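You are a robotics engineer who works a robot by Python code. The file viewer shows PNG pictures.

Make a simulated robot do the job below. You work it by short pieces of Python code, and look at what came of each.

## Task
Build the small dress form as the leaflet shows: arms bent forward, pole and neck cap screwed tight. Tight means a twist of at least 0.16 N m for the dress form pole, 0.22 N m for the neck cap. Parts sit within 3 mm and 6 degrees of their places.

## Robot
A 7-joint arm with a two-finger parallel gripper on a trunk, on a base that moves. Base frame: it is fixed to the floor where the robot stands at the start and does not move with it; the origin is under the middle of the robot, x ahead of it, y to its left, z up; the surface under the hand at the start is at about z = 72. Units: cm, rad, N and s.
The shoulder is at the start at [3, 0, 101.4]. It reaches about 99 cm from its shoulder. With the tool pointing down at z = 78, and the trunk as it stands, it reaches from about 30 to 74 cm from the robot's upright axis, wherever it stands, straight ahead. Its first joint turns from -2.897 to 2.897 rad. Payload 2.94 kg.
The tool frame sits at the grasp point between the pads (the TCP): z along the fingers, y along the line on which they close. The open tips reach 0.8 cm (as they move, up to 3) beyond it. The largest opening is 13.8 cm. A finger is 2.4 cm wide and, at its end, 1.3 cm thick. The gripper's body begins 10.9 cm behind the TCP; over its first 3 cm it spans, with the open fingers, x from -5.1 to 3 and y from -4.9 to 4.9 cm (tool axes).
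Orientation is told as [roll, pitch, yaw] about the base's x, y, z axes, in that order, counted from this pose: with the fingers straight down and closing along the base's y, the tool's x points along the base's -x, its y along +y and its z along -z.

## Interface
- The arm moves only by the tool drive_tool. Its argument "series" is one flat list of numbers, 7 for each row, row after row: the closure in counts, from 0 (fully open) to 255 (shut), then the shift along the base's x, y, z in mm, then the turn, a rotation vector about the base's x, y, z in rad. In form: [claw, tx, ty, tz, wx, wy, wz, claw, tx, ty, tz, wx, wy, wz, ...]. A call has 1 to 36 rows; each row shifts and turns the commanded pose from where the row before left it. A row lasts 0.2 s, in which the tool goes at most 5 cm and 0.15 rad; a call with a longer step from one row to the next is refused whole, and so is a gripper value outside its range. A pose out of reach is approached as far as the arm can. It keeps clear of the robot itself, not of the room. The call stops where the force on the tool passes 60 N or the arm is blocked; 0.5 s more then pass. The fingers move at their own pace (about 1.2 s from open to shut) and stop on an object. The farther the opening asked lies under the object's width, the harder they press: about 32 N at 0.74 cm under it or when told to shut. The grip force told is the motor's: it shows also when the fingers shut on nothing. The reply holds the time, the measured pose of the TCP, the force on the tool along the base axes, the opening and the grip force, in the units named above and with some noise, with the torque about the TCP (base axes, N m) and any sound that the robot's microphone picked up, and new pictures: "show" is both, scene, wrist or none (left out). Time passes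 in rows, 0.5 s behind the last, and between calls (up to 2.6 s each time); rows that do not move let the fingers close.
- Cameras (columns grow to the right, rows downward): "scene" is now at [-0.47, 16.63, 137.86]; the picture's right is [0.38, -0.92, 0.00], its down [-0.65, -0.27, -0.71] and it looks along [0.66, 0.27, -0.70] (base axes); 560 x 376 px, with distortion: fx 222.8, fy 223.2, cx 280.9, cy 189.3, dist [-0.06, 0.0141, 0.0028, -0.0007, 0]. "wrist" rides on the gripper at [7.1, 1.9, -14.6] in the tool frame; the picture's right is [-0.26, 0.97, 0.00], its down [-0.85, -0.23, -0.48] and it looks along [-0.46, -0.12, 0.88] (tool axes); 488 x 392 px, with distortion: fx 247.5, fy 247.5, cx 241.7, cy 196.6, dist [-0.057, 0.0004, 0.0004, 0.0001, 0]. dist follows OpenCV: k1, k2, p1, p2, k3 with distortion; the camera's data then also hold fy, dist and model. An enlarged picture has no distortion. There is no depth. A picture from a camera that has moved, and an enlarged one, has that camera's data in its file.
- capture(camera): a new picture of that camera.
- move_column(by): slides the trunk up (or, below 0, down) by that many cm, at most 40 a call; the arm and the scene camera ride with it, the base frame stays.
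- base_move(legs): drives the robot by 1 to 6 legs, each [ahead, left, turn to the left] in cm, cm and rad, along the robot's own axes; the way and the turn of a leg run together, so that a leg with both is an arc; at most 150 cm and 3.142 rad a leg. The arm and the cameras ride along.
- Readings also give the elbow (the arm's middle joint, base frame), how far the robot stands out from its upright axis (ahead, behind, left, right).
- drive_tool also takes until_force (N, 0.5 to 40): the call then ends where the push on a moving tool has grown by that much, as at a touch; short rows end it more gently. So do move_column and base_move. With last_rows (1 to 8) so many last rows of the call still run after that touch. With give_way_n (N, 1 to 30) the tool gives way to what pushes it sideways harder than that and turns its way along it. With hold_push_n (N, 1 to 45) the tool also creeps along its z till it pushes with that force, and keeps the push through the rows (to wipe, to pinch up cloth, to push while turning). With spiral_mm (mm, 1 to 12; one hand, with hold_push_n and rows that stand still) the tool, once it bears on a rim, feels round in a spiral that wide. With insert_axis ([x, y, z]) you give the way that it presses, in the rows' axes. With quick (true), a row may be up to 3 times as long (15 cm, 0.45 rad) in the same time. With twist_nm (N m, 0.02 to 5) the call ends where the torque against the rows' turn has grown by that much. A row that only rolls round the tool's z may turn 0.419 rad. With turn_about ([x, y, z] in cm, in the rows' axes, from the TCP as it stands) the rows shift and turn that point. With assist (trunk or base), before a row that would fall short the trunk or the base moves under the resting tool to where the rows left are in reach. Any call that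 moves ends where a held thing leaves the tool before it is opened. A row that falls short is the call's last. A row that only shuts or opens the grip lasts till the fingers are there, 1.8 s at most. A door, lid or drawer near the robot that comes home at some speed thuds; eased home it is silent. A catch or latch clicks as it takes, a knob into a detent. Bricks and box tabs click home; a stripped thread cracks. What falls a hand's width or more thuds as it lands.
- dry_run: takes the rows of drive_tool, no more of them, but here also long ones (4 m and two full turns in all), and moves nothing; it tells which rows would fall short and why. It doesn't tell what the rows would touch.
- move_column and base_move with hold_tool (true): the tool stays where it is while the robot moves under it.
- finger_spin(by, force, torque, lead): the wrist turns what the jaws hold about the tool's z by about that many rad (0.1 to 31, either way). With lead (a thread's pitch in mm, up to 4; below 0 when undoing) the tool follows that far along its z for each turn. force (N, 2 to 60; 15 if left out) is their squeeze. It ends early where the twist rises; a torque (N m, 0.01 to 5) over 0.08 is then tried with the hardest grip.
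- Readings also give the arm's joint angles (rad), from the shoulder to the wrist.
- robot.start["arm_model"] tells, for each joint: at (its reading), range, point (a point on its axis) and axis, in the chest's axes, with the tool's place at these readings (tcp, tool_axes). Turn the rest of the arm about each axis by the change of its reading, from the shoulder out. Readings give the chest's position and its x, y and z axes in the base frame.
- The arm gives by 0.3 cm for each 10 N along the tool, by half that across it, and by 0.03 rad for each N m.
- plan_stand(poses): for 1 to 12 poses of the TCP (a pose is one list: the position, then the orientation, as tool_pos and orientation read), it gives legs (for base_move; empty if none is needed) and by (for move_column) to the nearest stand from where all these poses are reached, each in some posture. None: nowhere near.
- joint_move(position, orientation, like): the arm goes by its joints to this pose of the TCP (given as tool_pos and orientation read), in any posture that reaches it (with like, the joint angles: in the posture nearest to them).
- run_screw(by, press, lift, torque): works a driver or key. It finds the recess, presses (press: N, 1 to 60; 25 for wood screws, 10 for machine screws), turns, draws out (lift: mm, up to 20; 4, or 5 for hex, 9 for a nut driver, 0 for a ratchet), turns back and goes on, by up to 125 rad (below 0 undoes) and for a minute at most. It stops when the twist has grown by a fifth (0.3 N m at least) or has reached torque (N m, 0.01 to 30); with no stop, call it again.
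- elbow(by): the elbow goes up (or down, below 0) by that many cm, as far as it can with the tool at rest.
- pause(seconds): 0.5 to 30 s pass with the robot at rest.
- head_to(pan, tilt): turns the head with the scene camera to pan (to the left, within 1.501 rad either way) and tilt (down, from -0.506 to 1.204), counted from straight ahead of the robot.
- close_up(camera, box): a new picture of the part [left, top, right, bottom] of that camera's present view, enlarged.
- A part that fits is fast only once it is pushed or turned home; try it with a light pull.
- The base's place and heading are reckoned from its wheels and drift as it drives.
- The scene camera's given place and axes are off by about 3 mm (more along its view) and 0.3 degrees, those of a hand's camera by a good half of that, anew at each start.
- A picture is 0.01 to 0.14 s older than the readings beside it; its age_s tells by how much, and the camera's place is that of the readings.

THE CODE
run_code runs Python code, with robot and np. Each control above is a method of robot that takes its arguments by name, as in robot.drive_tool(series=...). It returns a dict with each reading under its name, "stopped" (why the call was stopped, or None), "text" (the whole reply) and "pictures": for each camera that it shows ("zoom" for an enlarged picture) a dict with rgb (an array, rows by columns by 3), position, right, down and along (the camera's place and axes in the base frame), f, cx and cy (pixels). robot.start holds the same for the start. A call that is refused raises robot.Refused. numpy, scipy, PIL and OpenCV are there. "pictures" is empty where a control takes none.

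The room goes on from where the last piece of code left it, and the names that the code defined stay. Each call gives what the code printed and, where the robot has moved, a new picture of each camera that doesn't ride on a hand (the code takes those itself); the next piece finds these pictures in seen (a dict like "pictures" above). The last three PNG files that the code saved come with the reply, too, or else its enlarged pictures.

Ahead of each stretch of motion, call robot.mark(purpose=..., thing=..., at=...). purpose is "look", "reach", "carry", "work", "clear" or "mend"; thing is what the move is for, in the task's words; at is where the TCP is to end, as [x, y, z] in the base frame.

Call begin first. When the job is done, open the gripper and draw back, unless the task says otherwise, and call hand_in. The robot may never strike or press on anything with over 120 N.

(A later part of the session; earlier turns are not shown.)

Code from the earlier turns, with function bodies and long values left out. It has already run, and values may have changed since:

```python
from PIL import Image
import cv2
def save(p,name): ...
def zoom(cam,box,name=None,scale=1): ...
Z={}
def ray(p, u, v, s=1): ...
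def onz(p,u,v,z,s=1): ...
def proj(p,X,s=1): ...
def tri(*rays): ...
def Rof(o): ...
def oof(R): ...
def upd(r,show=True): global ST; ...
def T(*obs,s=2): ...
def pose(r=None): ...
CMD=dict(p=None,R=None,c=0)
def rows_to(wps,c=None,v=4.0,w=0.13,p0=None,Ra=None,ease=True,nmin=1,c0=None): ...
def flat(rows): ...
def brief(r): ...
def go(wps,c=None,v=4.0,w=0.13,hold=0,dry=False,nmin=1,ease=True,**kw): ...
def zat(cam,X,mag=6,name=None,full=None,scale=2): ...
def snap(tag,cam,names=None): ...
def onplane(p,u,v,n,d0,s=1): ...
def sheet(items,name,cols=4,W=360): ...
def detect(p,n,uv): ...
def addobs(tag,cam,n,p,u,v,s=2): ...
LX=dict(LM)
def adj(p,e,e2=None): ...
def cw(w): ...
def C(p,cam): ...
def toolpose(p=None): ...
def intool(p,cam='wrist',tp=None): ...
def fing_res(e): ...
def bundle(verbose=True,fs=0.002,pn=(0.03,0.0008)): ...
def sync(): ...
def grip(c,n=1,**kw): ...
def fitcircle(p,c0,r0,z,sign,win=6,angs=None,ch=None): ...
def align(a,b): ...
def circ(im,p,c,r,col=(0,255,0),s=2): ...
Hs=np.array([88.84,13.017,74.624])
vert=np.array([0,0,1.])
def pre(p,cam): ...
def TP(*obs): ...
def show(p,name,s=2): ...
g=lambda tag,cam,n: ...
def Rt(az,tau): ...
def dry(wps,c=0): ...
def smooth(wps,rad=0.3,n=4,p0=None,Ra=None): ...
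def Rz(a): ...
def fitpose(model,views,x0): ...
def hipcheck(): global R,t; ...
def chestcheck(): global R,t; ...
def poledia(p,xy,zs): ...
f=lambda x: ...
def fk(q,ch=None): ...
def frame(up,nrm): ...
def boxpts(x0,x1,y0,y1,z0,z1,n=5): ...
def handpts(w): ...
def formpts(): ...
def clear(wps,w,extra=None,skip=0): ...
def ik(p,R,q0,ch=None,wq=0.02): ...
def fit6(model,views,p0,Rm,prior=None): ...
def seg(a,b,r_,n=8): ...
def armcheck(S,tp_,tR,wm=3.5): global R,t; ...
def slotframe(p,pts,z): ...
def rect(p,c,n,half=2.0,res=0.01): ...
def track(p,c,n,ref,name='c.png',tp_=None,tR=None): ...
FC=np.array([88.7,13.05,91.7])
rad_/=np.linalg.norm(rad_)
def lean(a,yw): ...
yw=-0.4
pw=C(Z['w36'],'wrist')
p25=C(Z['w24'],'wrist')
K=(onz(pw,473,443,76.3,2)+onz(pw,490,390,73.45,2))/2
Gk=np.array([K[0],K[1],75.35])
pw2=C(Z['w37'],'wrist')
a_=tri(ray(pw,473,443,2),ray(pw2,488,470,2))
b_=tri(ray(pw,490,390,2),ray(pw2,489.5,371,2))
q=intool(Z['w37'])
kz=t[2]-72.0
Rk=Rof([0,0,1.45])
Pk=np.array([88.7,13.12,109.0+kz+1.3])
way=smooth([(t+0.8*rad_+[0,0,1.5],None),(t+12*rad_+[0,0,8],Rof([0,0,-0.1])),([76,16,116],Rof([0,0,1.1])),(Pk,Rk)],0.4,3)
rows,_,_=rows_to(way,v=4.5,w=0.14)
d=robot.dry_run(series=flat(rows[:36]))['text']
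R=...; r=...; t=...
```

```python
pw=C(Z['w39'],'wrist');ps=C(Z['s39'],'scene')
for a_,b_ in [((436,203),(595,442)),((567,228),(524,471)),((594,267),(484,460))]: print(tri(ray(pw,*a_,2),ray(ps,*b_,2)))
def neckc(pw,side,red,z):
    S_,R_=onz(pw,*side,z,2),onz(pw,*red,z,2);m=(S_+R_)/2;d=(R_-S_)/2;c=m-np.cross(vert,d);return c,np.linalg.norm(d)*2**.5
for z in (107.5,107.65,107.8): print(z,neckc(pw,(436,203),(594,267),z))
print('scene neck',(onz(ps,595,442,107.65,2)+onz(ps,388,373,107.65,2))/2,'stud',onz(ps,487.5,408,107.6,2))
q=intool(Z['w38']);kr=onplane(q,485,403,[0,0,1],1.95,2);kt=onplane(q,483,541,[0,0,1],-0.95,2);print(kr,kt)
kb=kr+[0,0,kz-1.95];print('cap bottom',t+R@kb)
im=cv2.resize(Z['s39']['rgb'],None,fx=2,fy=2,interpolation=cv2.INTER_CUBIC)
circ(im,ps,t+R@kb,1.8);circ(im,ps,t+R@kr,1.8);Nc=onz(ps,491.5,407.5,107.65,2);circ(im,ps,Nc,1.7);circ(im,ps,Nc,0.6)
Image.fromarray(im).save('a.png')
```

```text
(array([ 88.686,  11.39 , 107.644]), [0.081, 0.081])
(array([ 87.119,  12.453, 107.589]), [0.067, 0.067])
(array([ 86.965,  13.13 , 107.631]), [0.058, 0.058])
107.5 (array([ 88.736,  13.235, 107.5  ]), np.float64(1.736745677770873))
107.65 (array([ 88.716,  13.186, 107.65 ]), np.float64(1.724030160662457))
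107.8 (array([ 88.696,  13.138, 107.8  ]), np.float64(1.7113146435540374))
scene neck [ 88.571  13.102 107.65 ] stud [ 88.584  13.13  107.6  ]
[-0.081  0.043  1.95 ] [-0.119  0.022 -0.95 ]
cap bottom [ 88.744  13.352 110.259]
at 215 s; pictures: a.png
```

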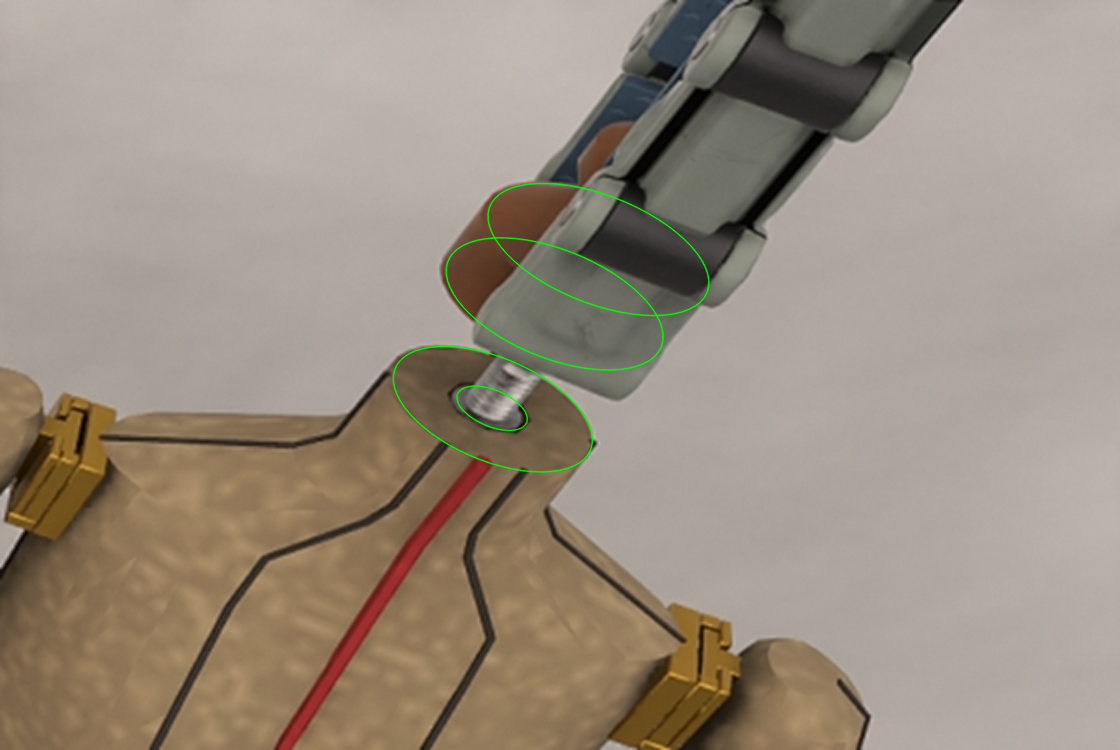

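```python
sync()
r=go([(t+[-0.02,-0.2,-0.9],None)],v=0.5)
def capcheck():
    global t,R,pw,ps
    t,R=toolpose();print(t,oof(R),'cap bottom',t+R@kb)
    Z['w39']=zat('wrist',t+3*R[:,2],3,'b.png');Z['s39']=zat('scene',[88.7,13.1,109.5],12)
    pw=C(Z['w39'],'wrist');ps=C(Z['s39'],'scene')
    im=cv2.resize(Z['s39']['rgb'],None,fx=2,fy=2,interpolation=cv2.INTER_CUBIC)
    zc=(t+R@kb)[2];St=np.array([88.72,13.09,0])
    circ(im,ps,St+[0,0,zc],1.8);circ(im,ps,St+[0,0,zc+1.45],1.8);circ(im,ps,Nc,1.7,(0,0,255))
    Image.fromarray(im).save('a.png')
capcheck()
```

```text
stopped: None | pos [88.49, 12.8, 112.79] ori [0.006, -0.001, 1.446] F [-0.5, -0.1, 0.5] T [0.03, 0.01, -0.02] w 3.69 gf 32.4 
  q [0.525, 1.005, 0.717, 0.801, -0.588, 1.491, -1.293] chest [20.09, 17.21, 122.95] t 215.8
  >> joints allow a turn about the tool's z of: [4.538, -1.745]
[ 88.479  12.907 112.78 ] [ 0.006 -0.002  1.445] cap bottom [ 88.428  13.    109.395]
at 216 s; pictures: scene, b.png, a.png
```

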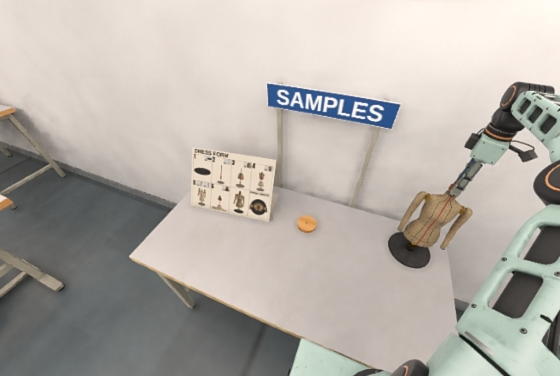

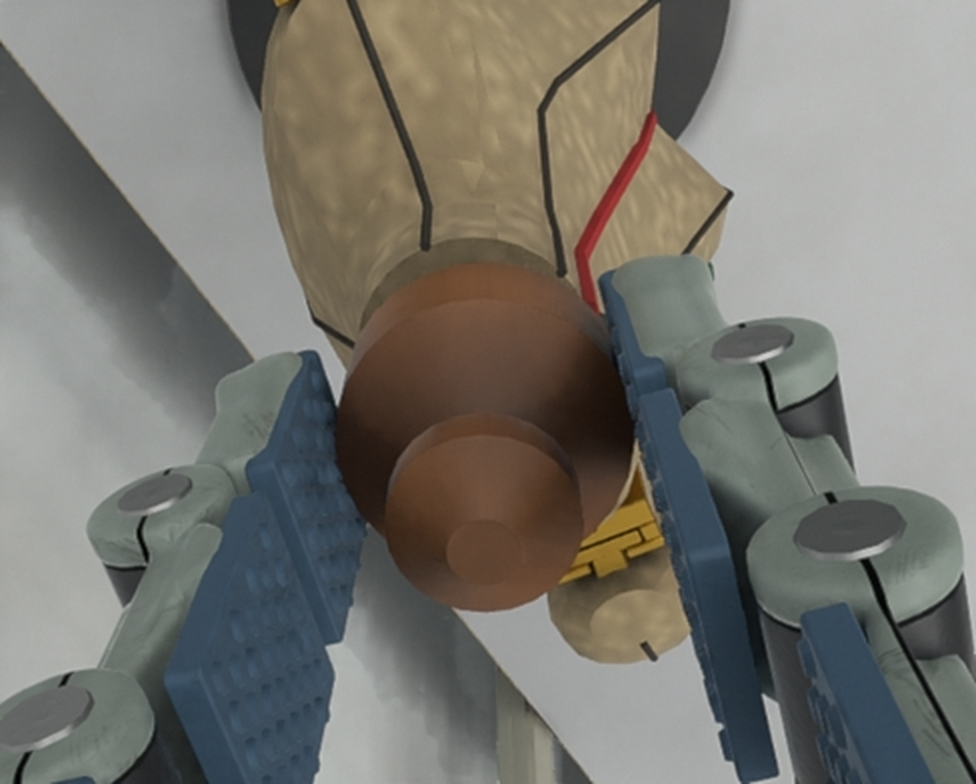

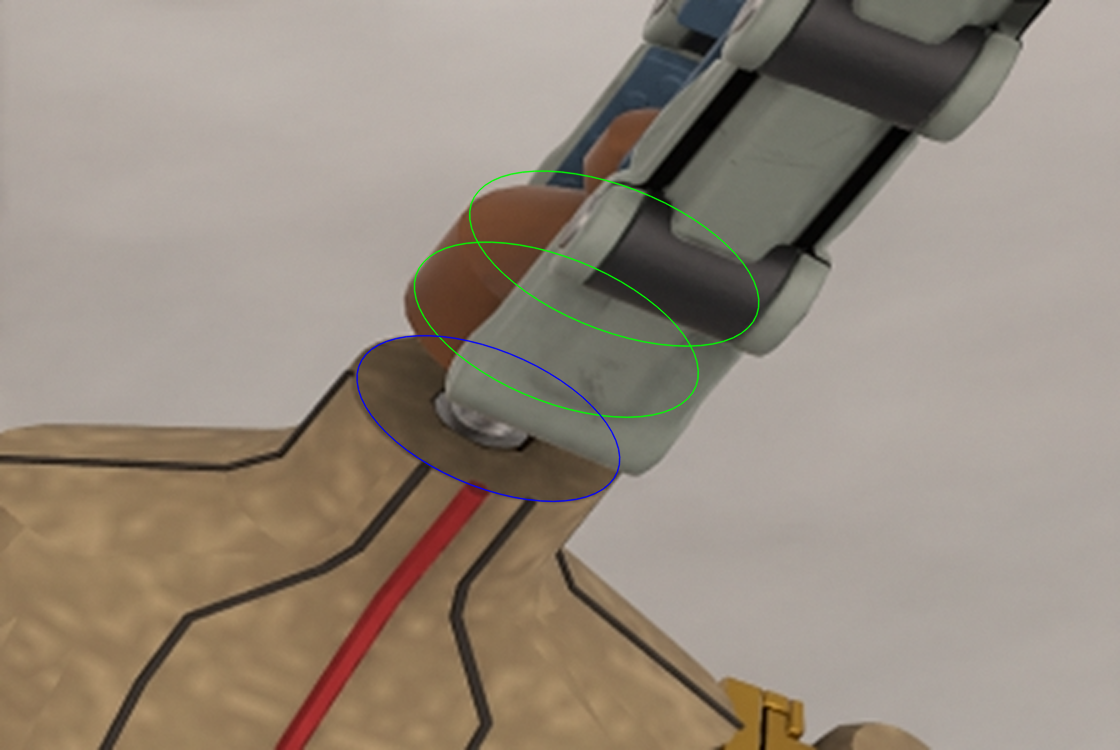

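```python
pw0=None
S_,P_=onz(pw,426,246,107.65,2),onz(pw,561,273,107.65,2);print(S_,P_)
nc=S_+[-0.045,1.724,0];kc=t+R@kb;print('neck',nc,'cap',kc,nc-kc)
dx=float(np.clip(nc[0]-kc[0],-0.3,0.3));sync()
robot.mark(purpose='work',thing='neck cap',at=[t[0]+dx,t[1],107.65+kz])
r=go([(t+[0.8*dx,0,-0.15],None),(t+[0.8*dx,0,-1.7],None)],v=0.12,ease=False,until_force=4)
capcheck()
```

```text
[ 88.645  11.401 107.65 ] [ 87.079  12.463 107.65 ]
neck [ 88.6    13.125 107.65 ] cap [ 88.428  13.    109.395] [ 0.172  0.126 -1.745]
stopped: stopped in row 14: the force on the tool changed by as much as was asked; the commanded pose now lies on the row's line, as far along as the tool got | pos [88.64, 12.77, 111.57] ori [0.005, -0.003, 1.446] F [0.2, 1.4, -0.1] T [0.02, -0.03, 0.01] w 3.69 gf 31.8 
  q [0.527, 1.014, 0.71, 0.817, -0.59, 1.466, -1.29] chest [20.08, 17.22, 122.95] t 219.1
  >> joints allow a turn about the tool's z of: [4.538, -1.745]
  >> stopped in row 14: the force on the tool changed by as much as was asked; the commanded pose now lies on the row's line, as far along as the tool got
[ 88.613  12.956 111.633] [0.003 0.    1.445] cap bottom [ 88.571  13.042 108.248]
at 219 s; pictures: scene, b.png, a.png
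```

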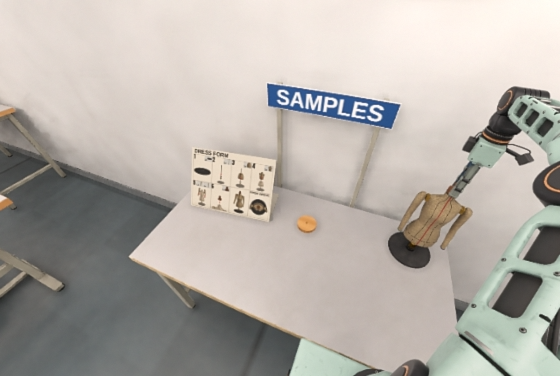

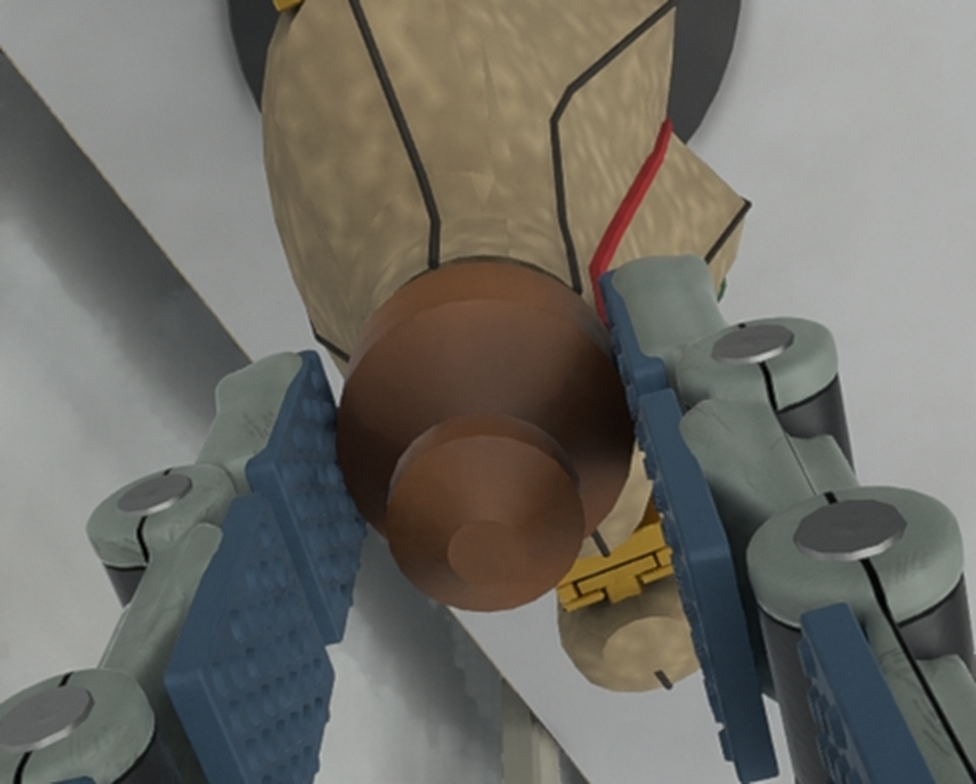

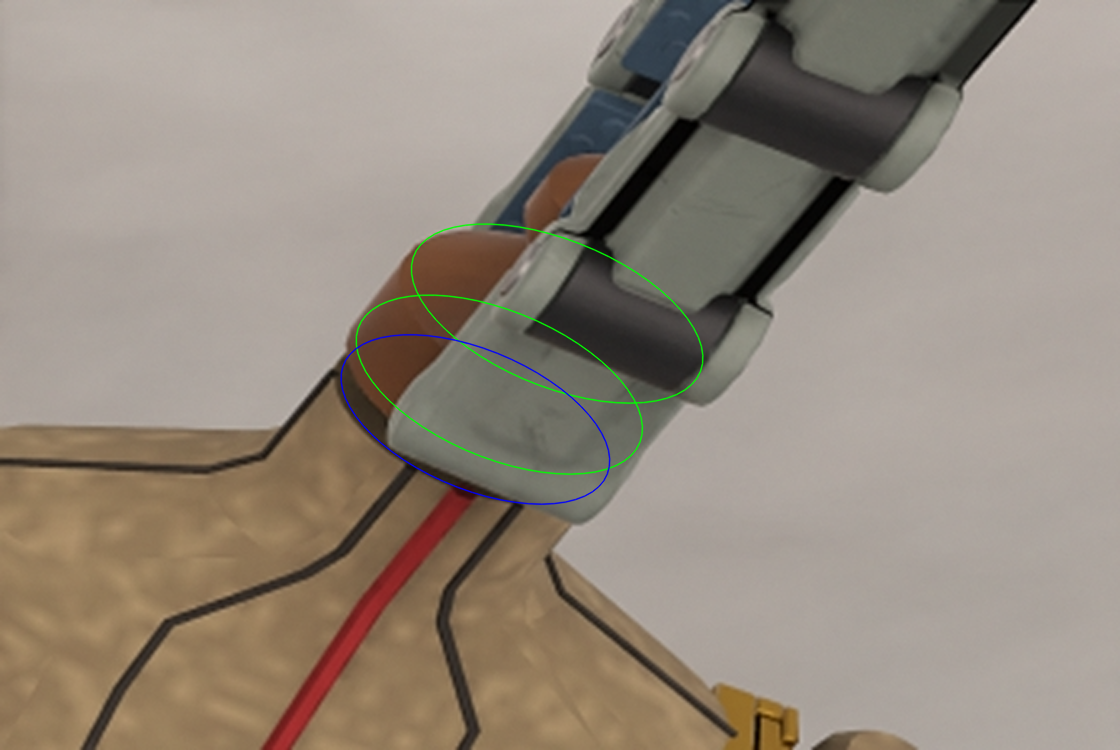

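```python
zt=R[:,2]
rows=[[CMD['c'],0,0,0,0,0,0]]*2+[[CMD['c'],0,0,0,*(zt*0.25)]]*12
r=upd(robot.drive_tool(series=flat(rows),hold_push_n=4,twist_nm=0.15),False);brief(r);sync()
capcheck()
```

```text
stopped: None | pos [88.69, 13.22, 111.47] ori [0.001, 0.001, -1.546] F [0.5, 5.1, 3.5] T [0.15, -0.05, 0.09] w 3.69 gf 31.9 
  q [0.314, 0.934, 0.14, 0.822, -0.113, 1.391, 1.522] chest [19.89, 17.19, 122.93] t 222.4
  >> joints allow a turn about the tool's z of: [1.571, -4.712]
[ 88.714  13.352 111.472] [ 0.001  0.002 -1.547] cap bottom [ 88.76   13.281 108.087]
at 222 s; pictures: scene, b.png, a.png
```

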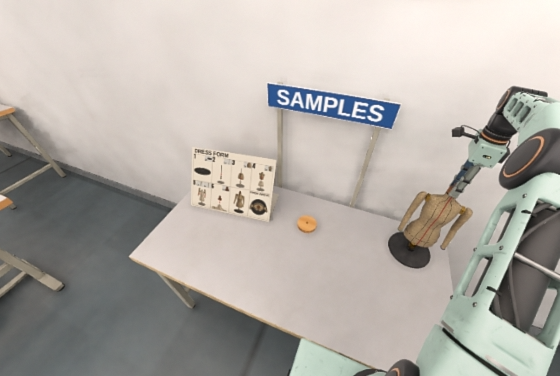

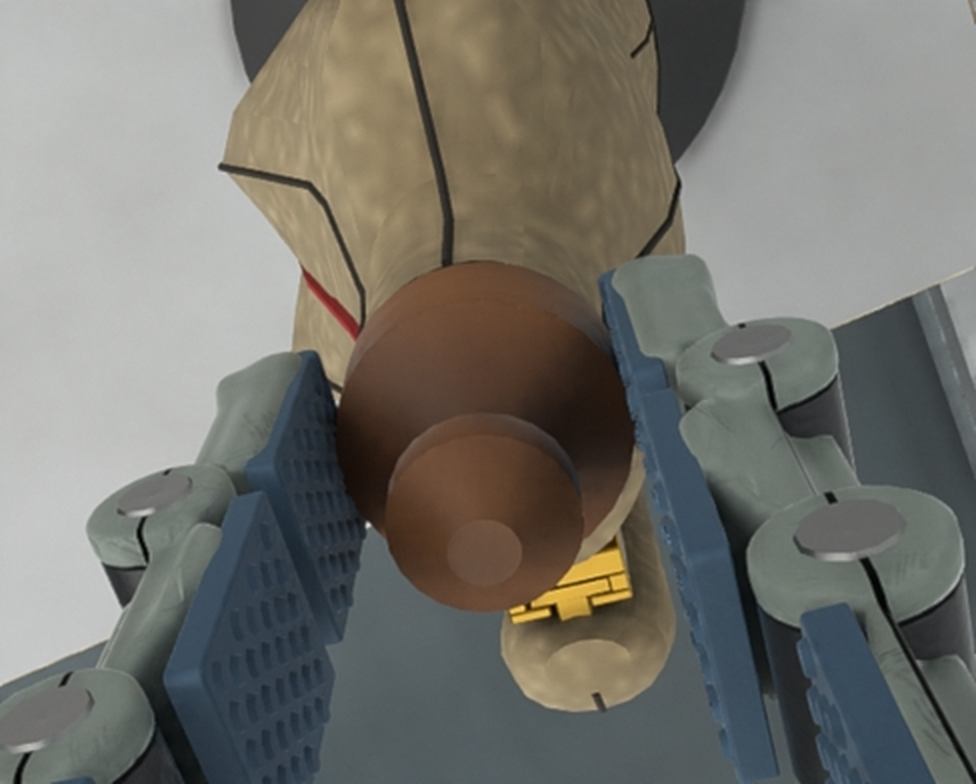

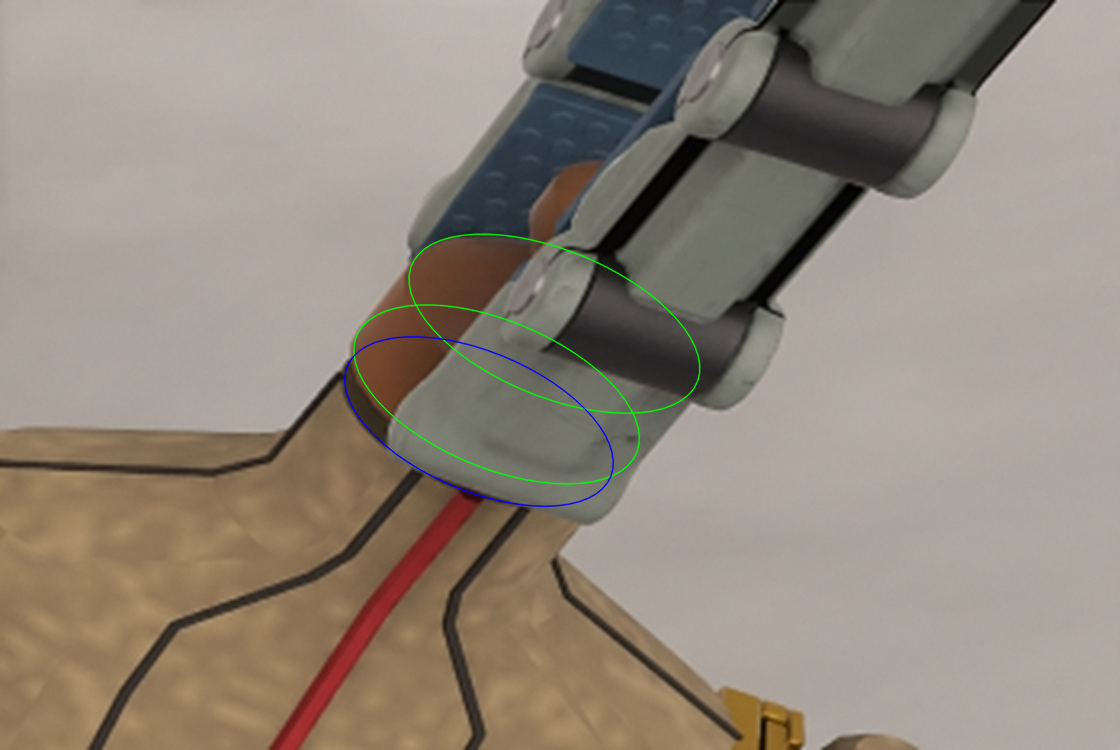

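```python
r=go([(CMD['p']+[0.0,0.08,0.03],None)],hold=3)
if np.linalg.norm(r['mean force'][:2])<4:
    r=upd(robot.finger_spin(by=24,force=20,torque=0.3,lead=1.75),False);brief(r);sync()
capcheck()
Z['s40']=zat('scene',FC+[0,0,2],3.5,'c.png')
```

```text
stopped: None | pos [88.69, 13.22, 111.47] ori [-0.001, -0.001, -1.546] F [0.6, 5.6, 1.4] T [0.16, -0.08, 0.01] w 3.69 gf 32.4 
  q [0.314, 0.935, 0.14, 0.82, -0.113, 1.395, 1.522] chest [19.9, 17.19, 122.93] t 223.2
  >> mean force: [0.49, 5.35, 1.67]
  >> joints allow a turn about the tool's z of: [1.571, -4.712]
[ 88.727  13.356 111.467] [-0.     0.002 -1.548] cap bottom [ 88.77   13.283 108.082]
at 223 s; pictures: scene, b.png, a.png, c.png
```

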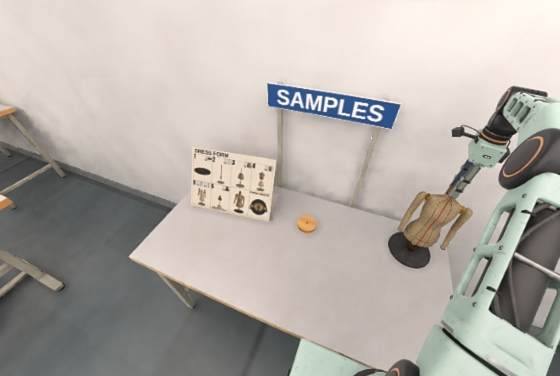

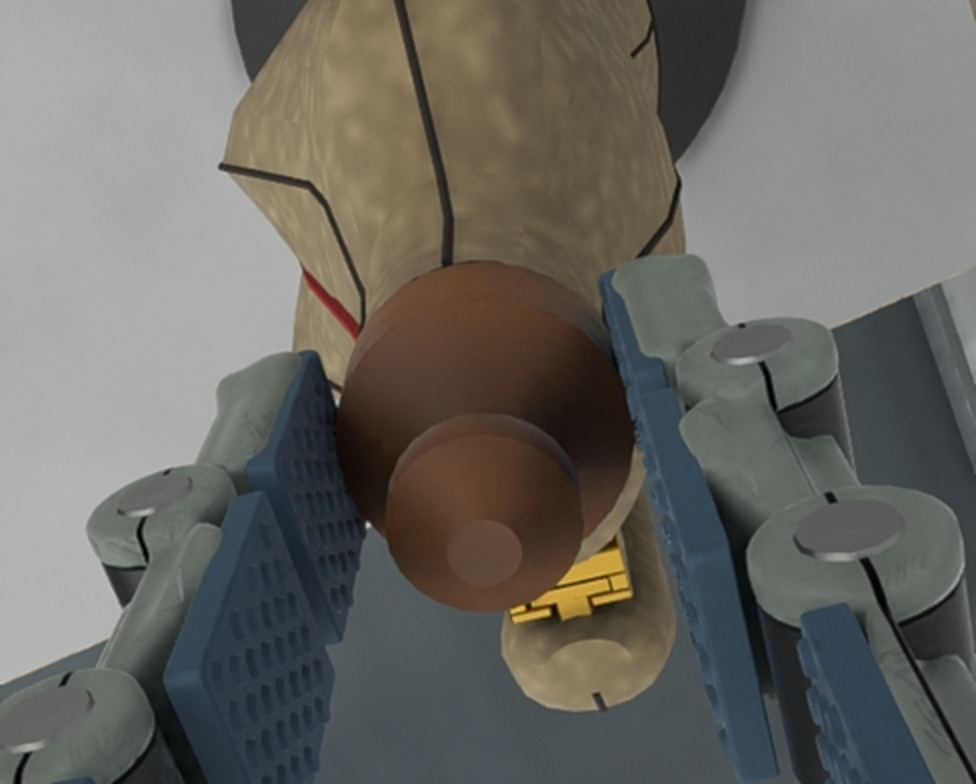

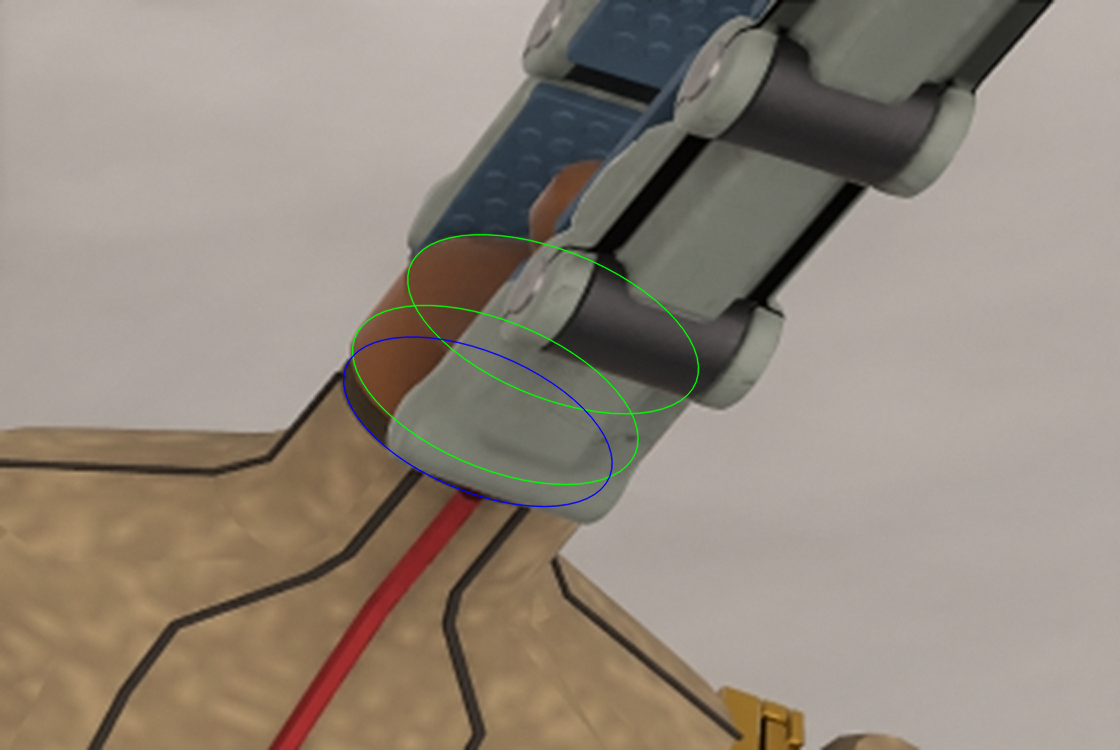

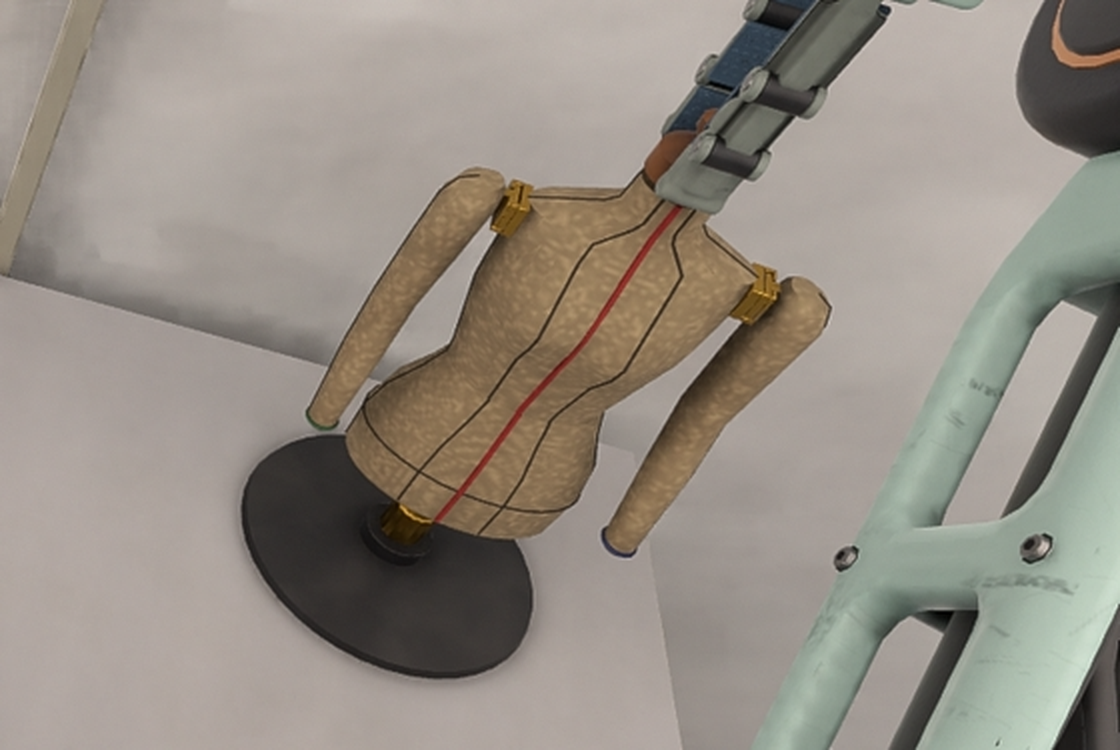

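```python
r=grip(cw(4.8))
t,R=toolpose();print(t,oof(R));tA=t.copy()
Z['w41']=zat('wrist',t+1*R[:,2],3.5,'a.png')
Z['s41']=zat('scene',[88.7,13.1,109.5],12,'b.png')
```

```text
stopped: None | pos [88.7, 13.22, 111.48] ori [0.001, 0.001, -1.548] F [0.2, -1.2, 0.3] T [0.0, -0.02, -0.01] w 4.83 gf 0.0 
  q [0.312, 0.934, 0.14, 0.822, -0.113, 1.393, 1.524] chest [19.88, 17.22, 122.97] t 224.7
  >> mean force: [-0.28, 0.62, 0.18]
  >> joints allow a turn about the tool's z of: [1.571, -4.712]
[ 88.731  13.359 111.48 ] [ 0.     0.003 -1.548]
at 225 s; pictures: scene, a.png, b.png
```

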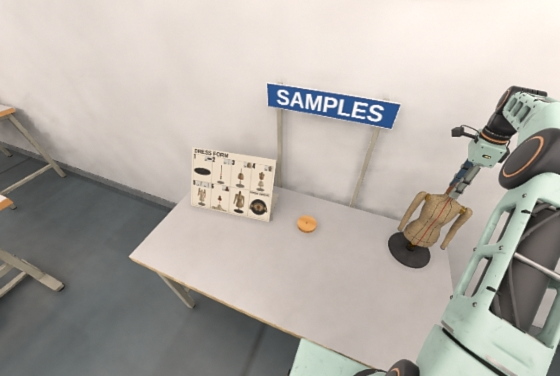

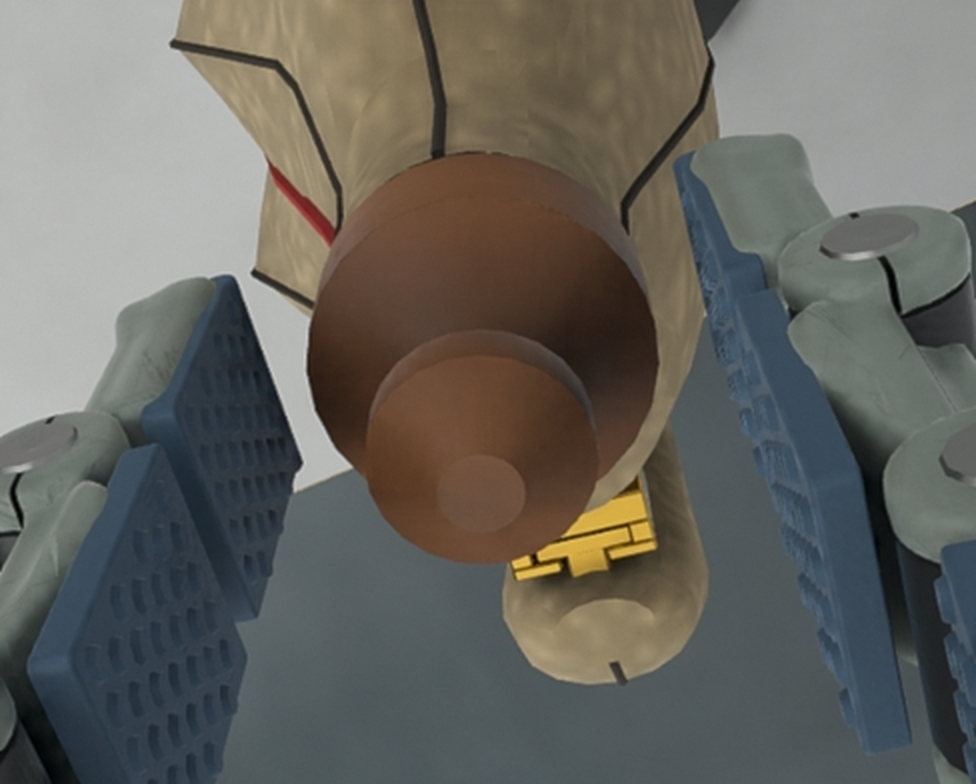

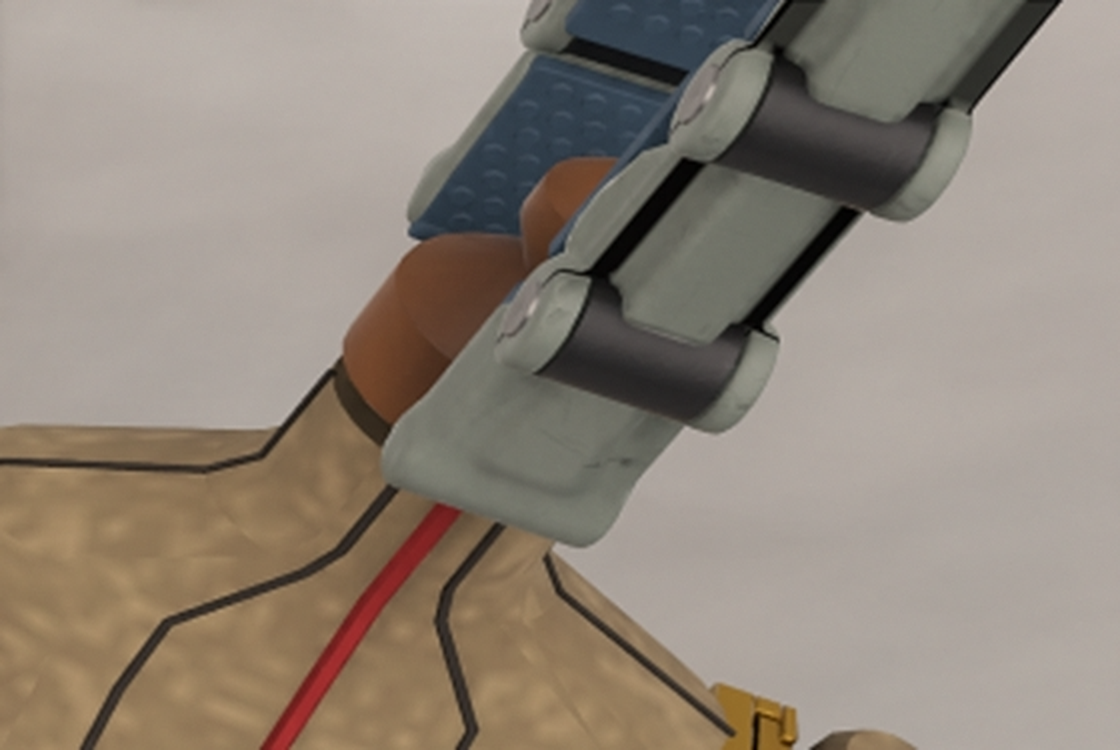

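```python
q=intool(Z['w41']);print(onplane(q,483,354,[0,0,1],1.95,2),onplane(q,481,494,[0,0,1],-0.95,2))
rows=[[cw(4.8),0,0,0,0,0,0.4]]*6
r=upd(robot.drive_tool(series=flat(rows)),False);brief(r);sync()
t,R=toolpose();print(t,oof(R))
Z['w42']=zat('wrist',t+1*R[:,2],3.5,'a.png')
```

```text
[-0.    0.04  1.95] [-0.067  0.015 -0.95 ]
stopped: None | pos [88.68, 12.95, 111.36] ori [-0.006, -0.007, 0.854] F [1.1, 0.1, -1.1] T [-0.03, 0.0, 0.04] w 4.83 gf 0.0 
  q [0.476, 0.965, 0.536, 0.85, -0.438, 1.405, -0.745] chest [19.88, 17.23, 122.95] t 226.3
  >> joints allow a turn about the tool's z of: [4.014, -2.443]
[ 88.571  13.025 111.468] [-0.006 -0.005  0.854]
at 226 s; pictures: scene, a.png
```

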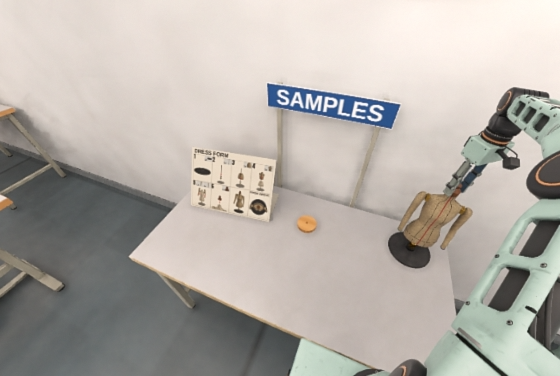

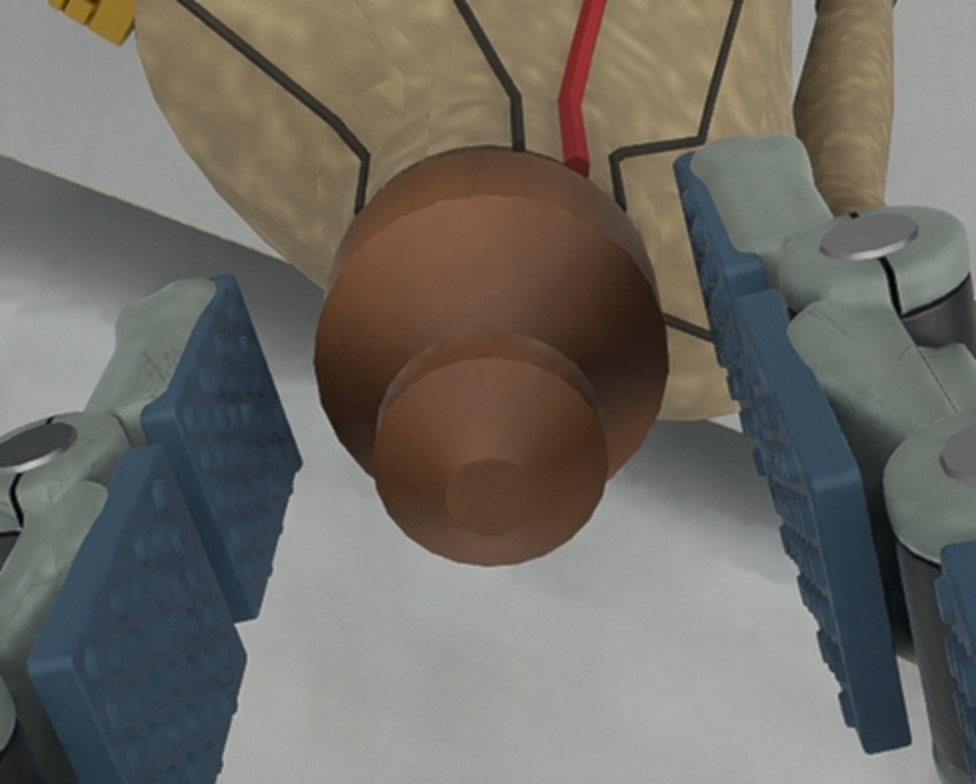

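```python
robot.mark(purpose='work',thing='neck cap',at=[88.6,13.1,111.0])
r=upd(robot.finger_spin(by=24,force=18,torque=0.3,lead=1.75),False);brief(r);sync()
t,R=toolpose();print(t,oof(R))
Z['w43']=zat('wrist',t+3*R[:,2],2,'a.png')
Z['s43']=zat('scene',[88.7,13.1,108.5],10,'b.png')
Z['s43b']=zat('scene',FC+[0,0,2],3.5,'c.png')
```

```text
stopped: the twist at the wrist rose to the torque asked for | pos [88.71, 13.04, 110.97] ori [0.005, -0.011, -1.782] F [-0.8, -0.3, -0.1] T [0.01, 0.01, 0.02] w 5.39 gf 0.0 
  q [0.136, 0.944, -0.286, 0.838, 0.222, 1.382, 1.621] chest [19.88, 17.21, 122.95] t 275.1
  >> mean force: [0.34, -0.38, 0.02]
  >> fingers rolled: 21.886
  >> strokes: 9
[ 88.647  13.121 111.057] [ 0.002 -0.014 -1.785]
at 275 s; pictures: scene, a.png, b.png, c.png
```

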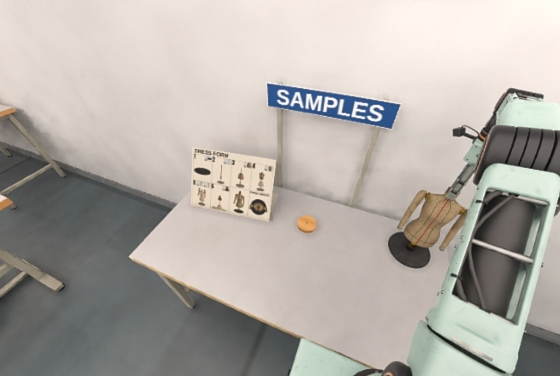

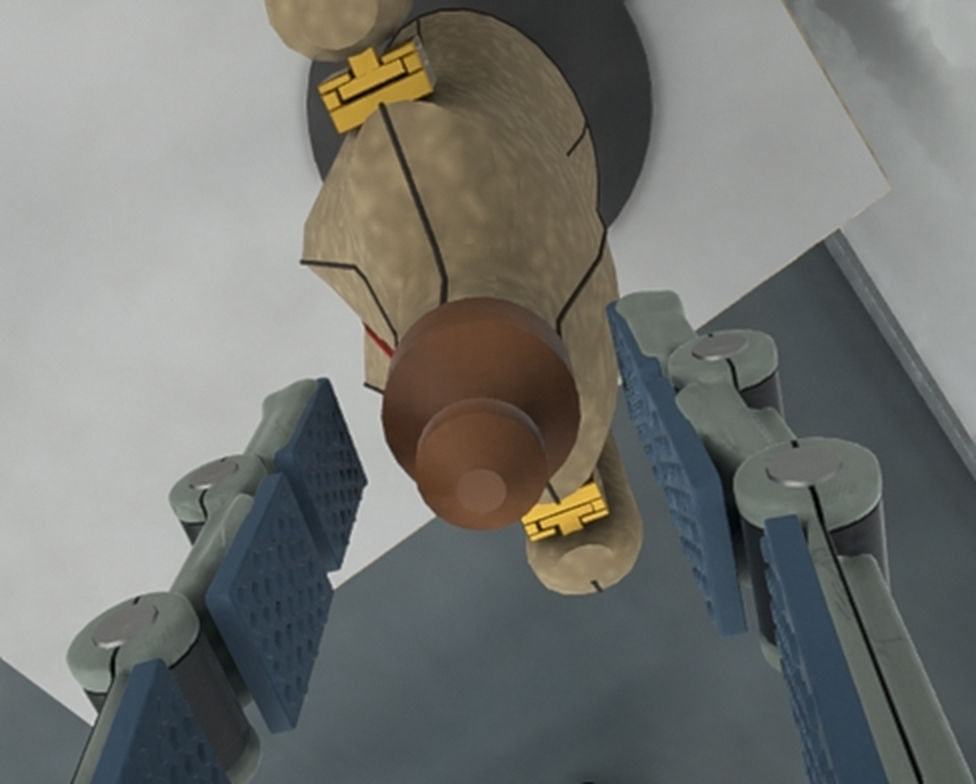

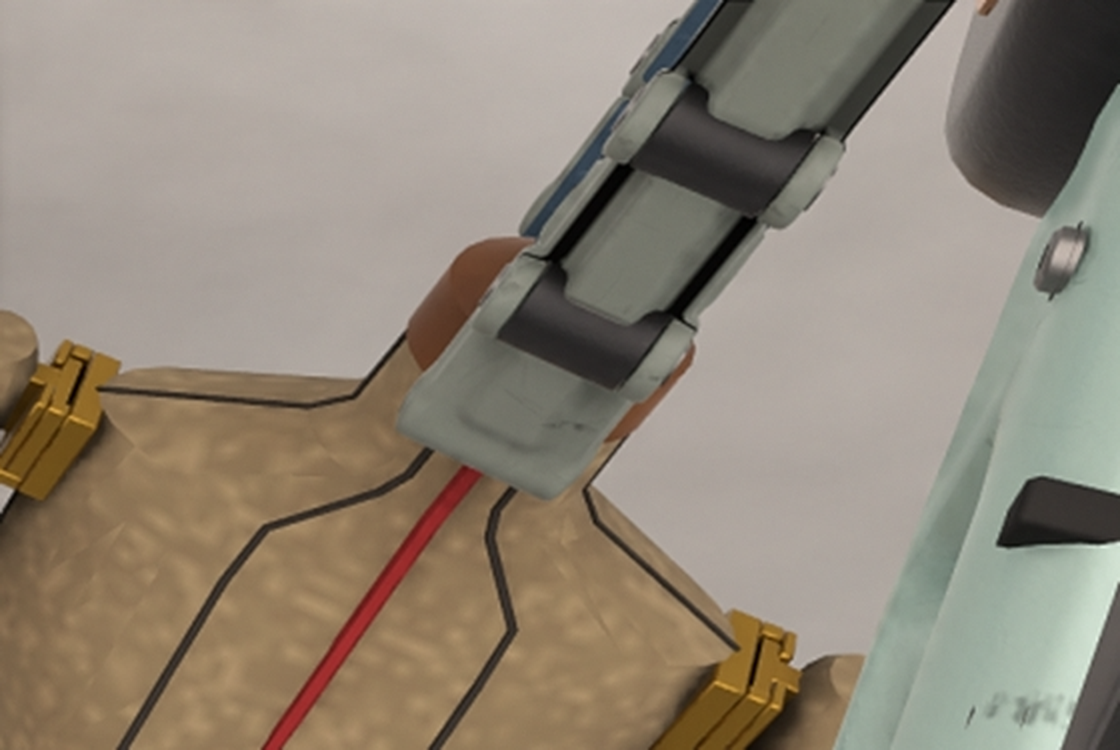

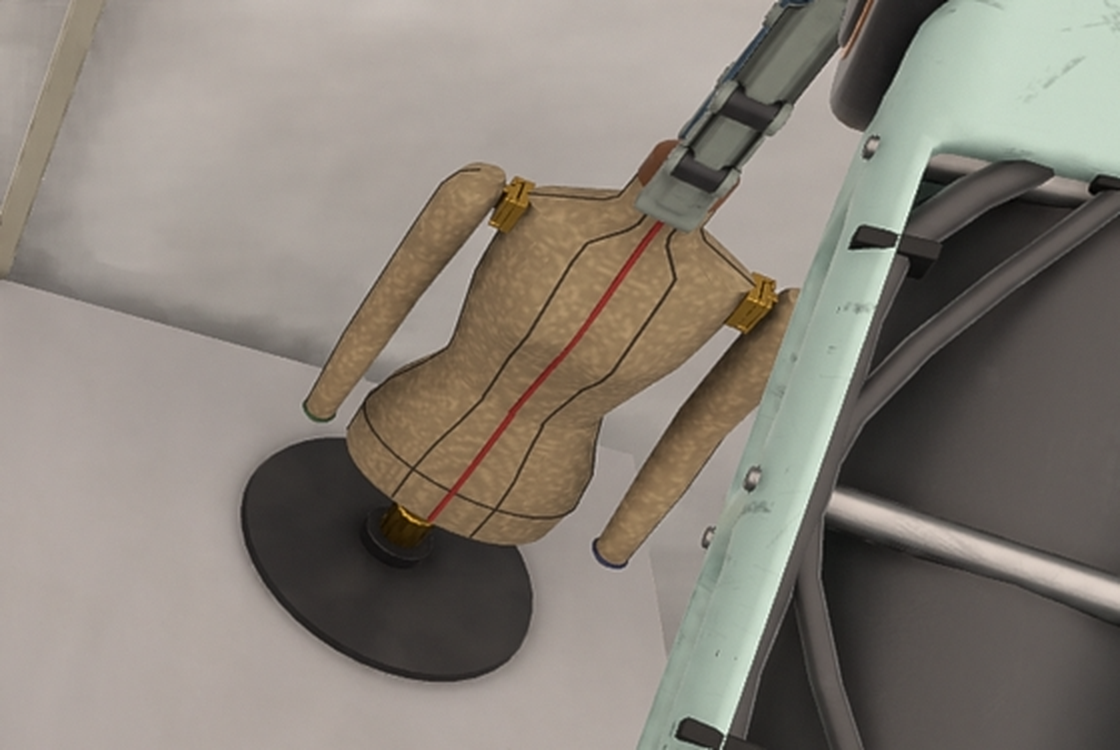

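```python
Z['s44']=zat('scene',LX['base']+[0,0,2],9)
ims=[]
for k in ('s9','s44'):
    p=C(Z[k],'scene');a=np.linspace(np.radians(100),np.radians(230),650);zz=np.linspace(78.2,73.8,300);A_,Z_=np.meshgrid(a,zz)
    uv=proj(p,np.c_[(Hs[0]+1.2*np.cos(A_)).ravel(),(Hs[1]+1.2*np.sin(A_)).ravel(),Z_.ravel()]).reshape(300,650,2).astype(np.float32)
    ims.append((255*(cv2.remap(p['rgb'],uv[...,0],uv[...,1],cv2.INTER_CUBIC)/255.)**0.6).astype(np.uint8))
Image.fromarray(np.vstack(ims)).save('a.png');show(Z['s44'],'b.png')
pw=C(Z['w43'],'wrist');A_,B_=onz(pw,382,105,103.8,2),onz(pw,557,503,103.8,2);print(np.arctan2(*(A_-B_)[[1,0]]))
```

```text
1.4856686631763198
at 275 s; pictures: a.png, b.png
```

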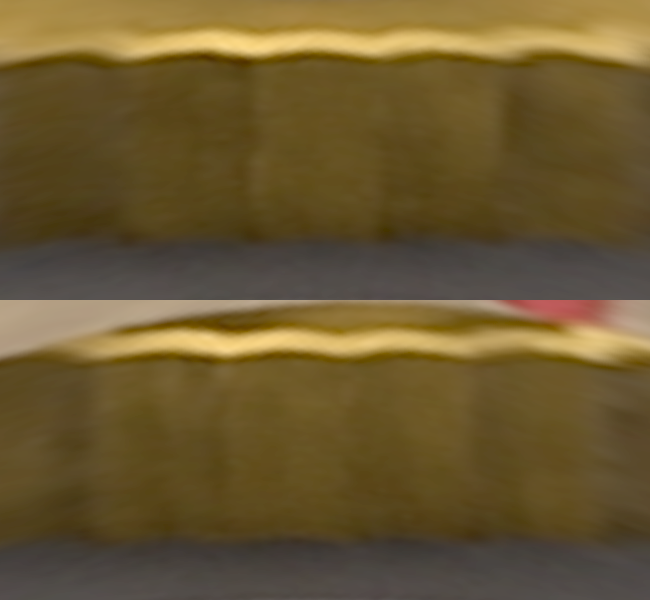

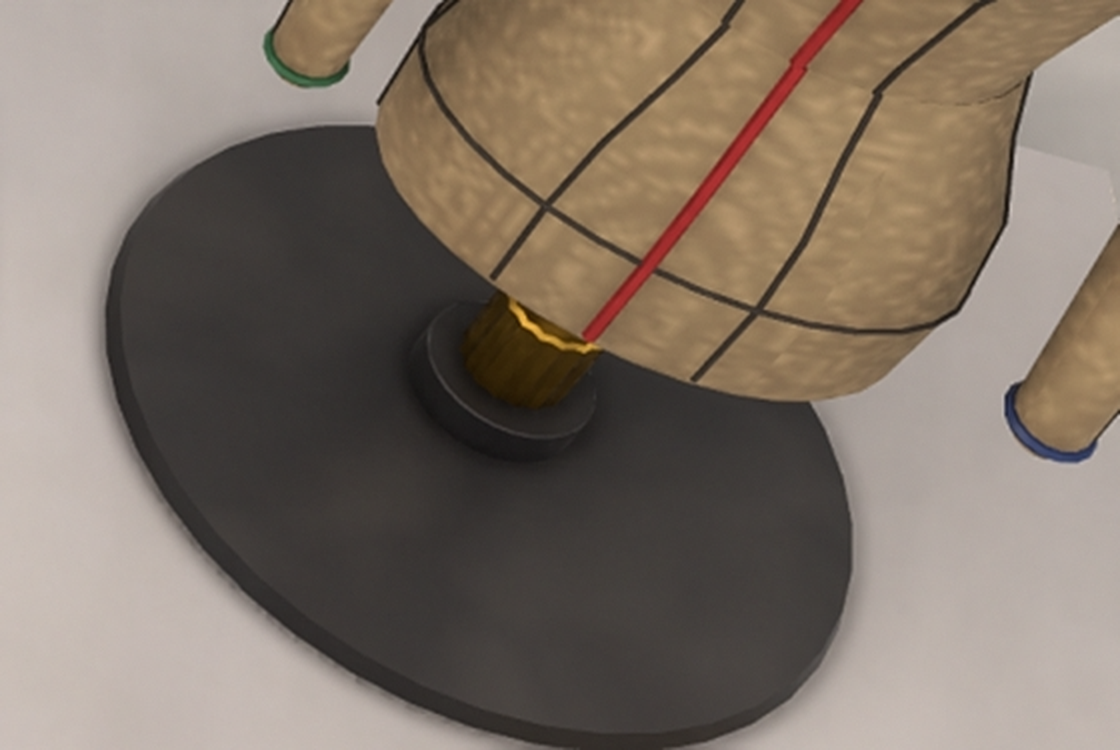

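```python
sync()
way=smooth([(t+[0,0,7.5],None),([60,-2,120],None)],0.25,3)
rows,_,_=rows_to(way,v=4);d=robot.dry_run(series=flat(rows))['text'];print(d)
if 'every row' in d:
    robot.mark(purpose='clear',thing='neck cap',at=[60,-2,120])
    r=go(way,c=0,v=4,hold=2)
Z['f1']=zat('scene',FC+[0,0,1],3.3,'a.png')
Z['f2']=zat('scene',FC+[0,0,14],6,'b.png')
Z['f3']=zat('scene',[68,75,78],2.5,'c.png')
print('holder',proj(C(Z['f3'],'scene'),[75.45,57.55,73.9],2))
```

```text
every row is in reach
stopped: None | pos [60.16, -2.02, 119.98] ori [0.008, -0.012, -1.784] F [0.1, 1.3, -1.0] T [0.01, 0.04, 0.01] w 13.81 gf 0.1 
  q [0.269, 0.157, -0.443, 1.84, 0.063, 1.152, 1.236] chest [19.9, 17.22, 122.95] t 278.0
  >> mean force: [-0.31, -0.24, -0.09]
  >> joints allow a turn about the tool's z of: [1.745, -4.363]
holder [757.563 415.409]
at 278 s; pictures: scene, a.png, b.png, c.png
```

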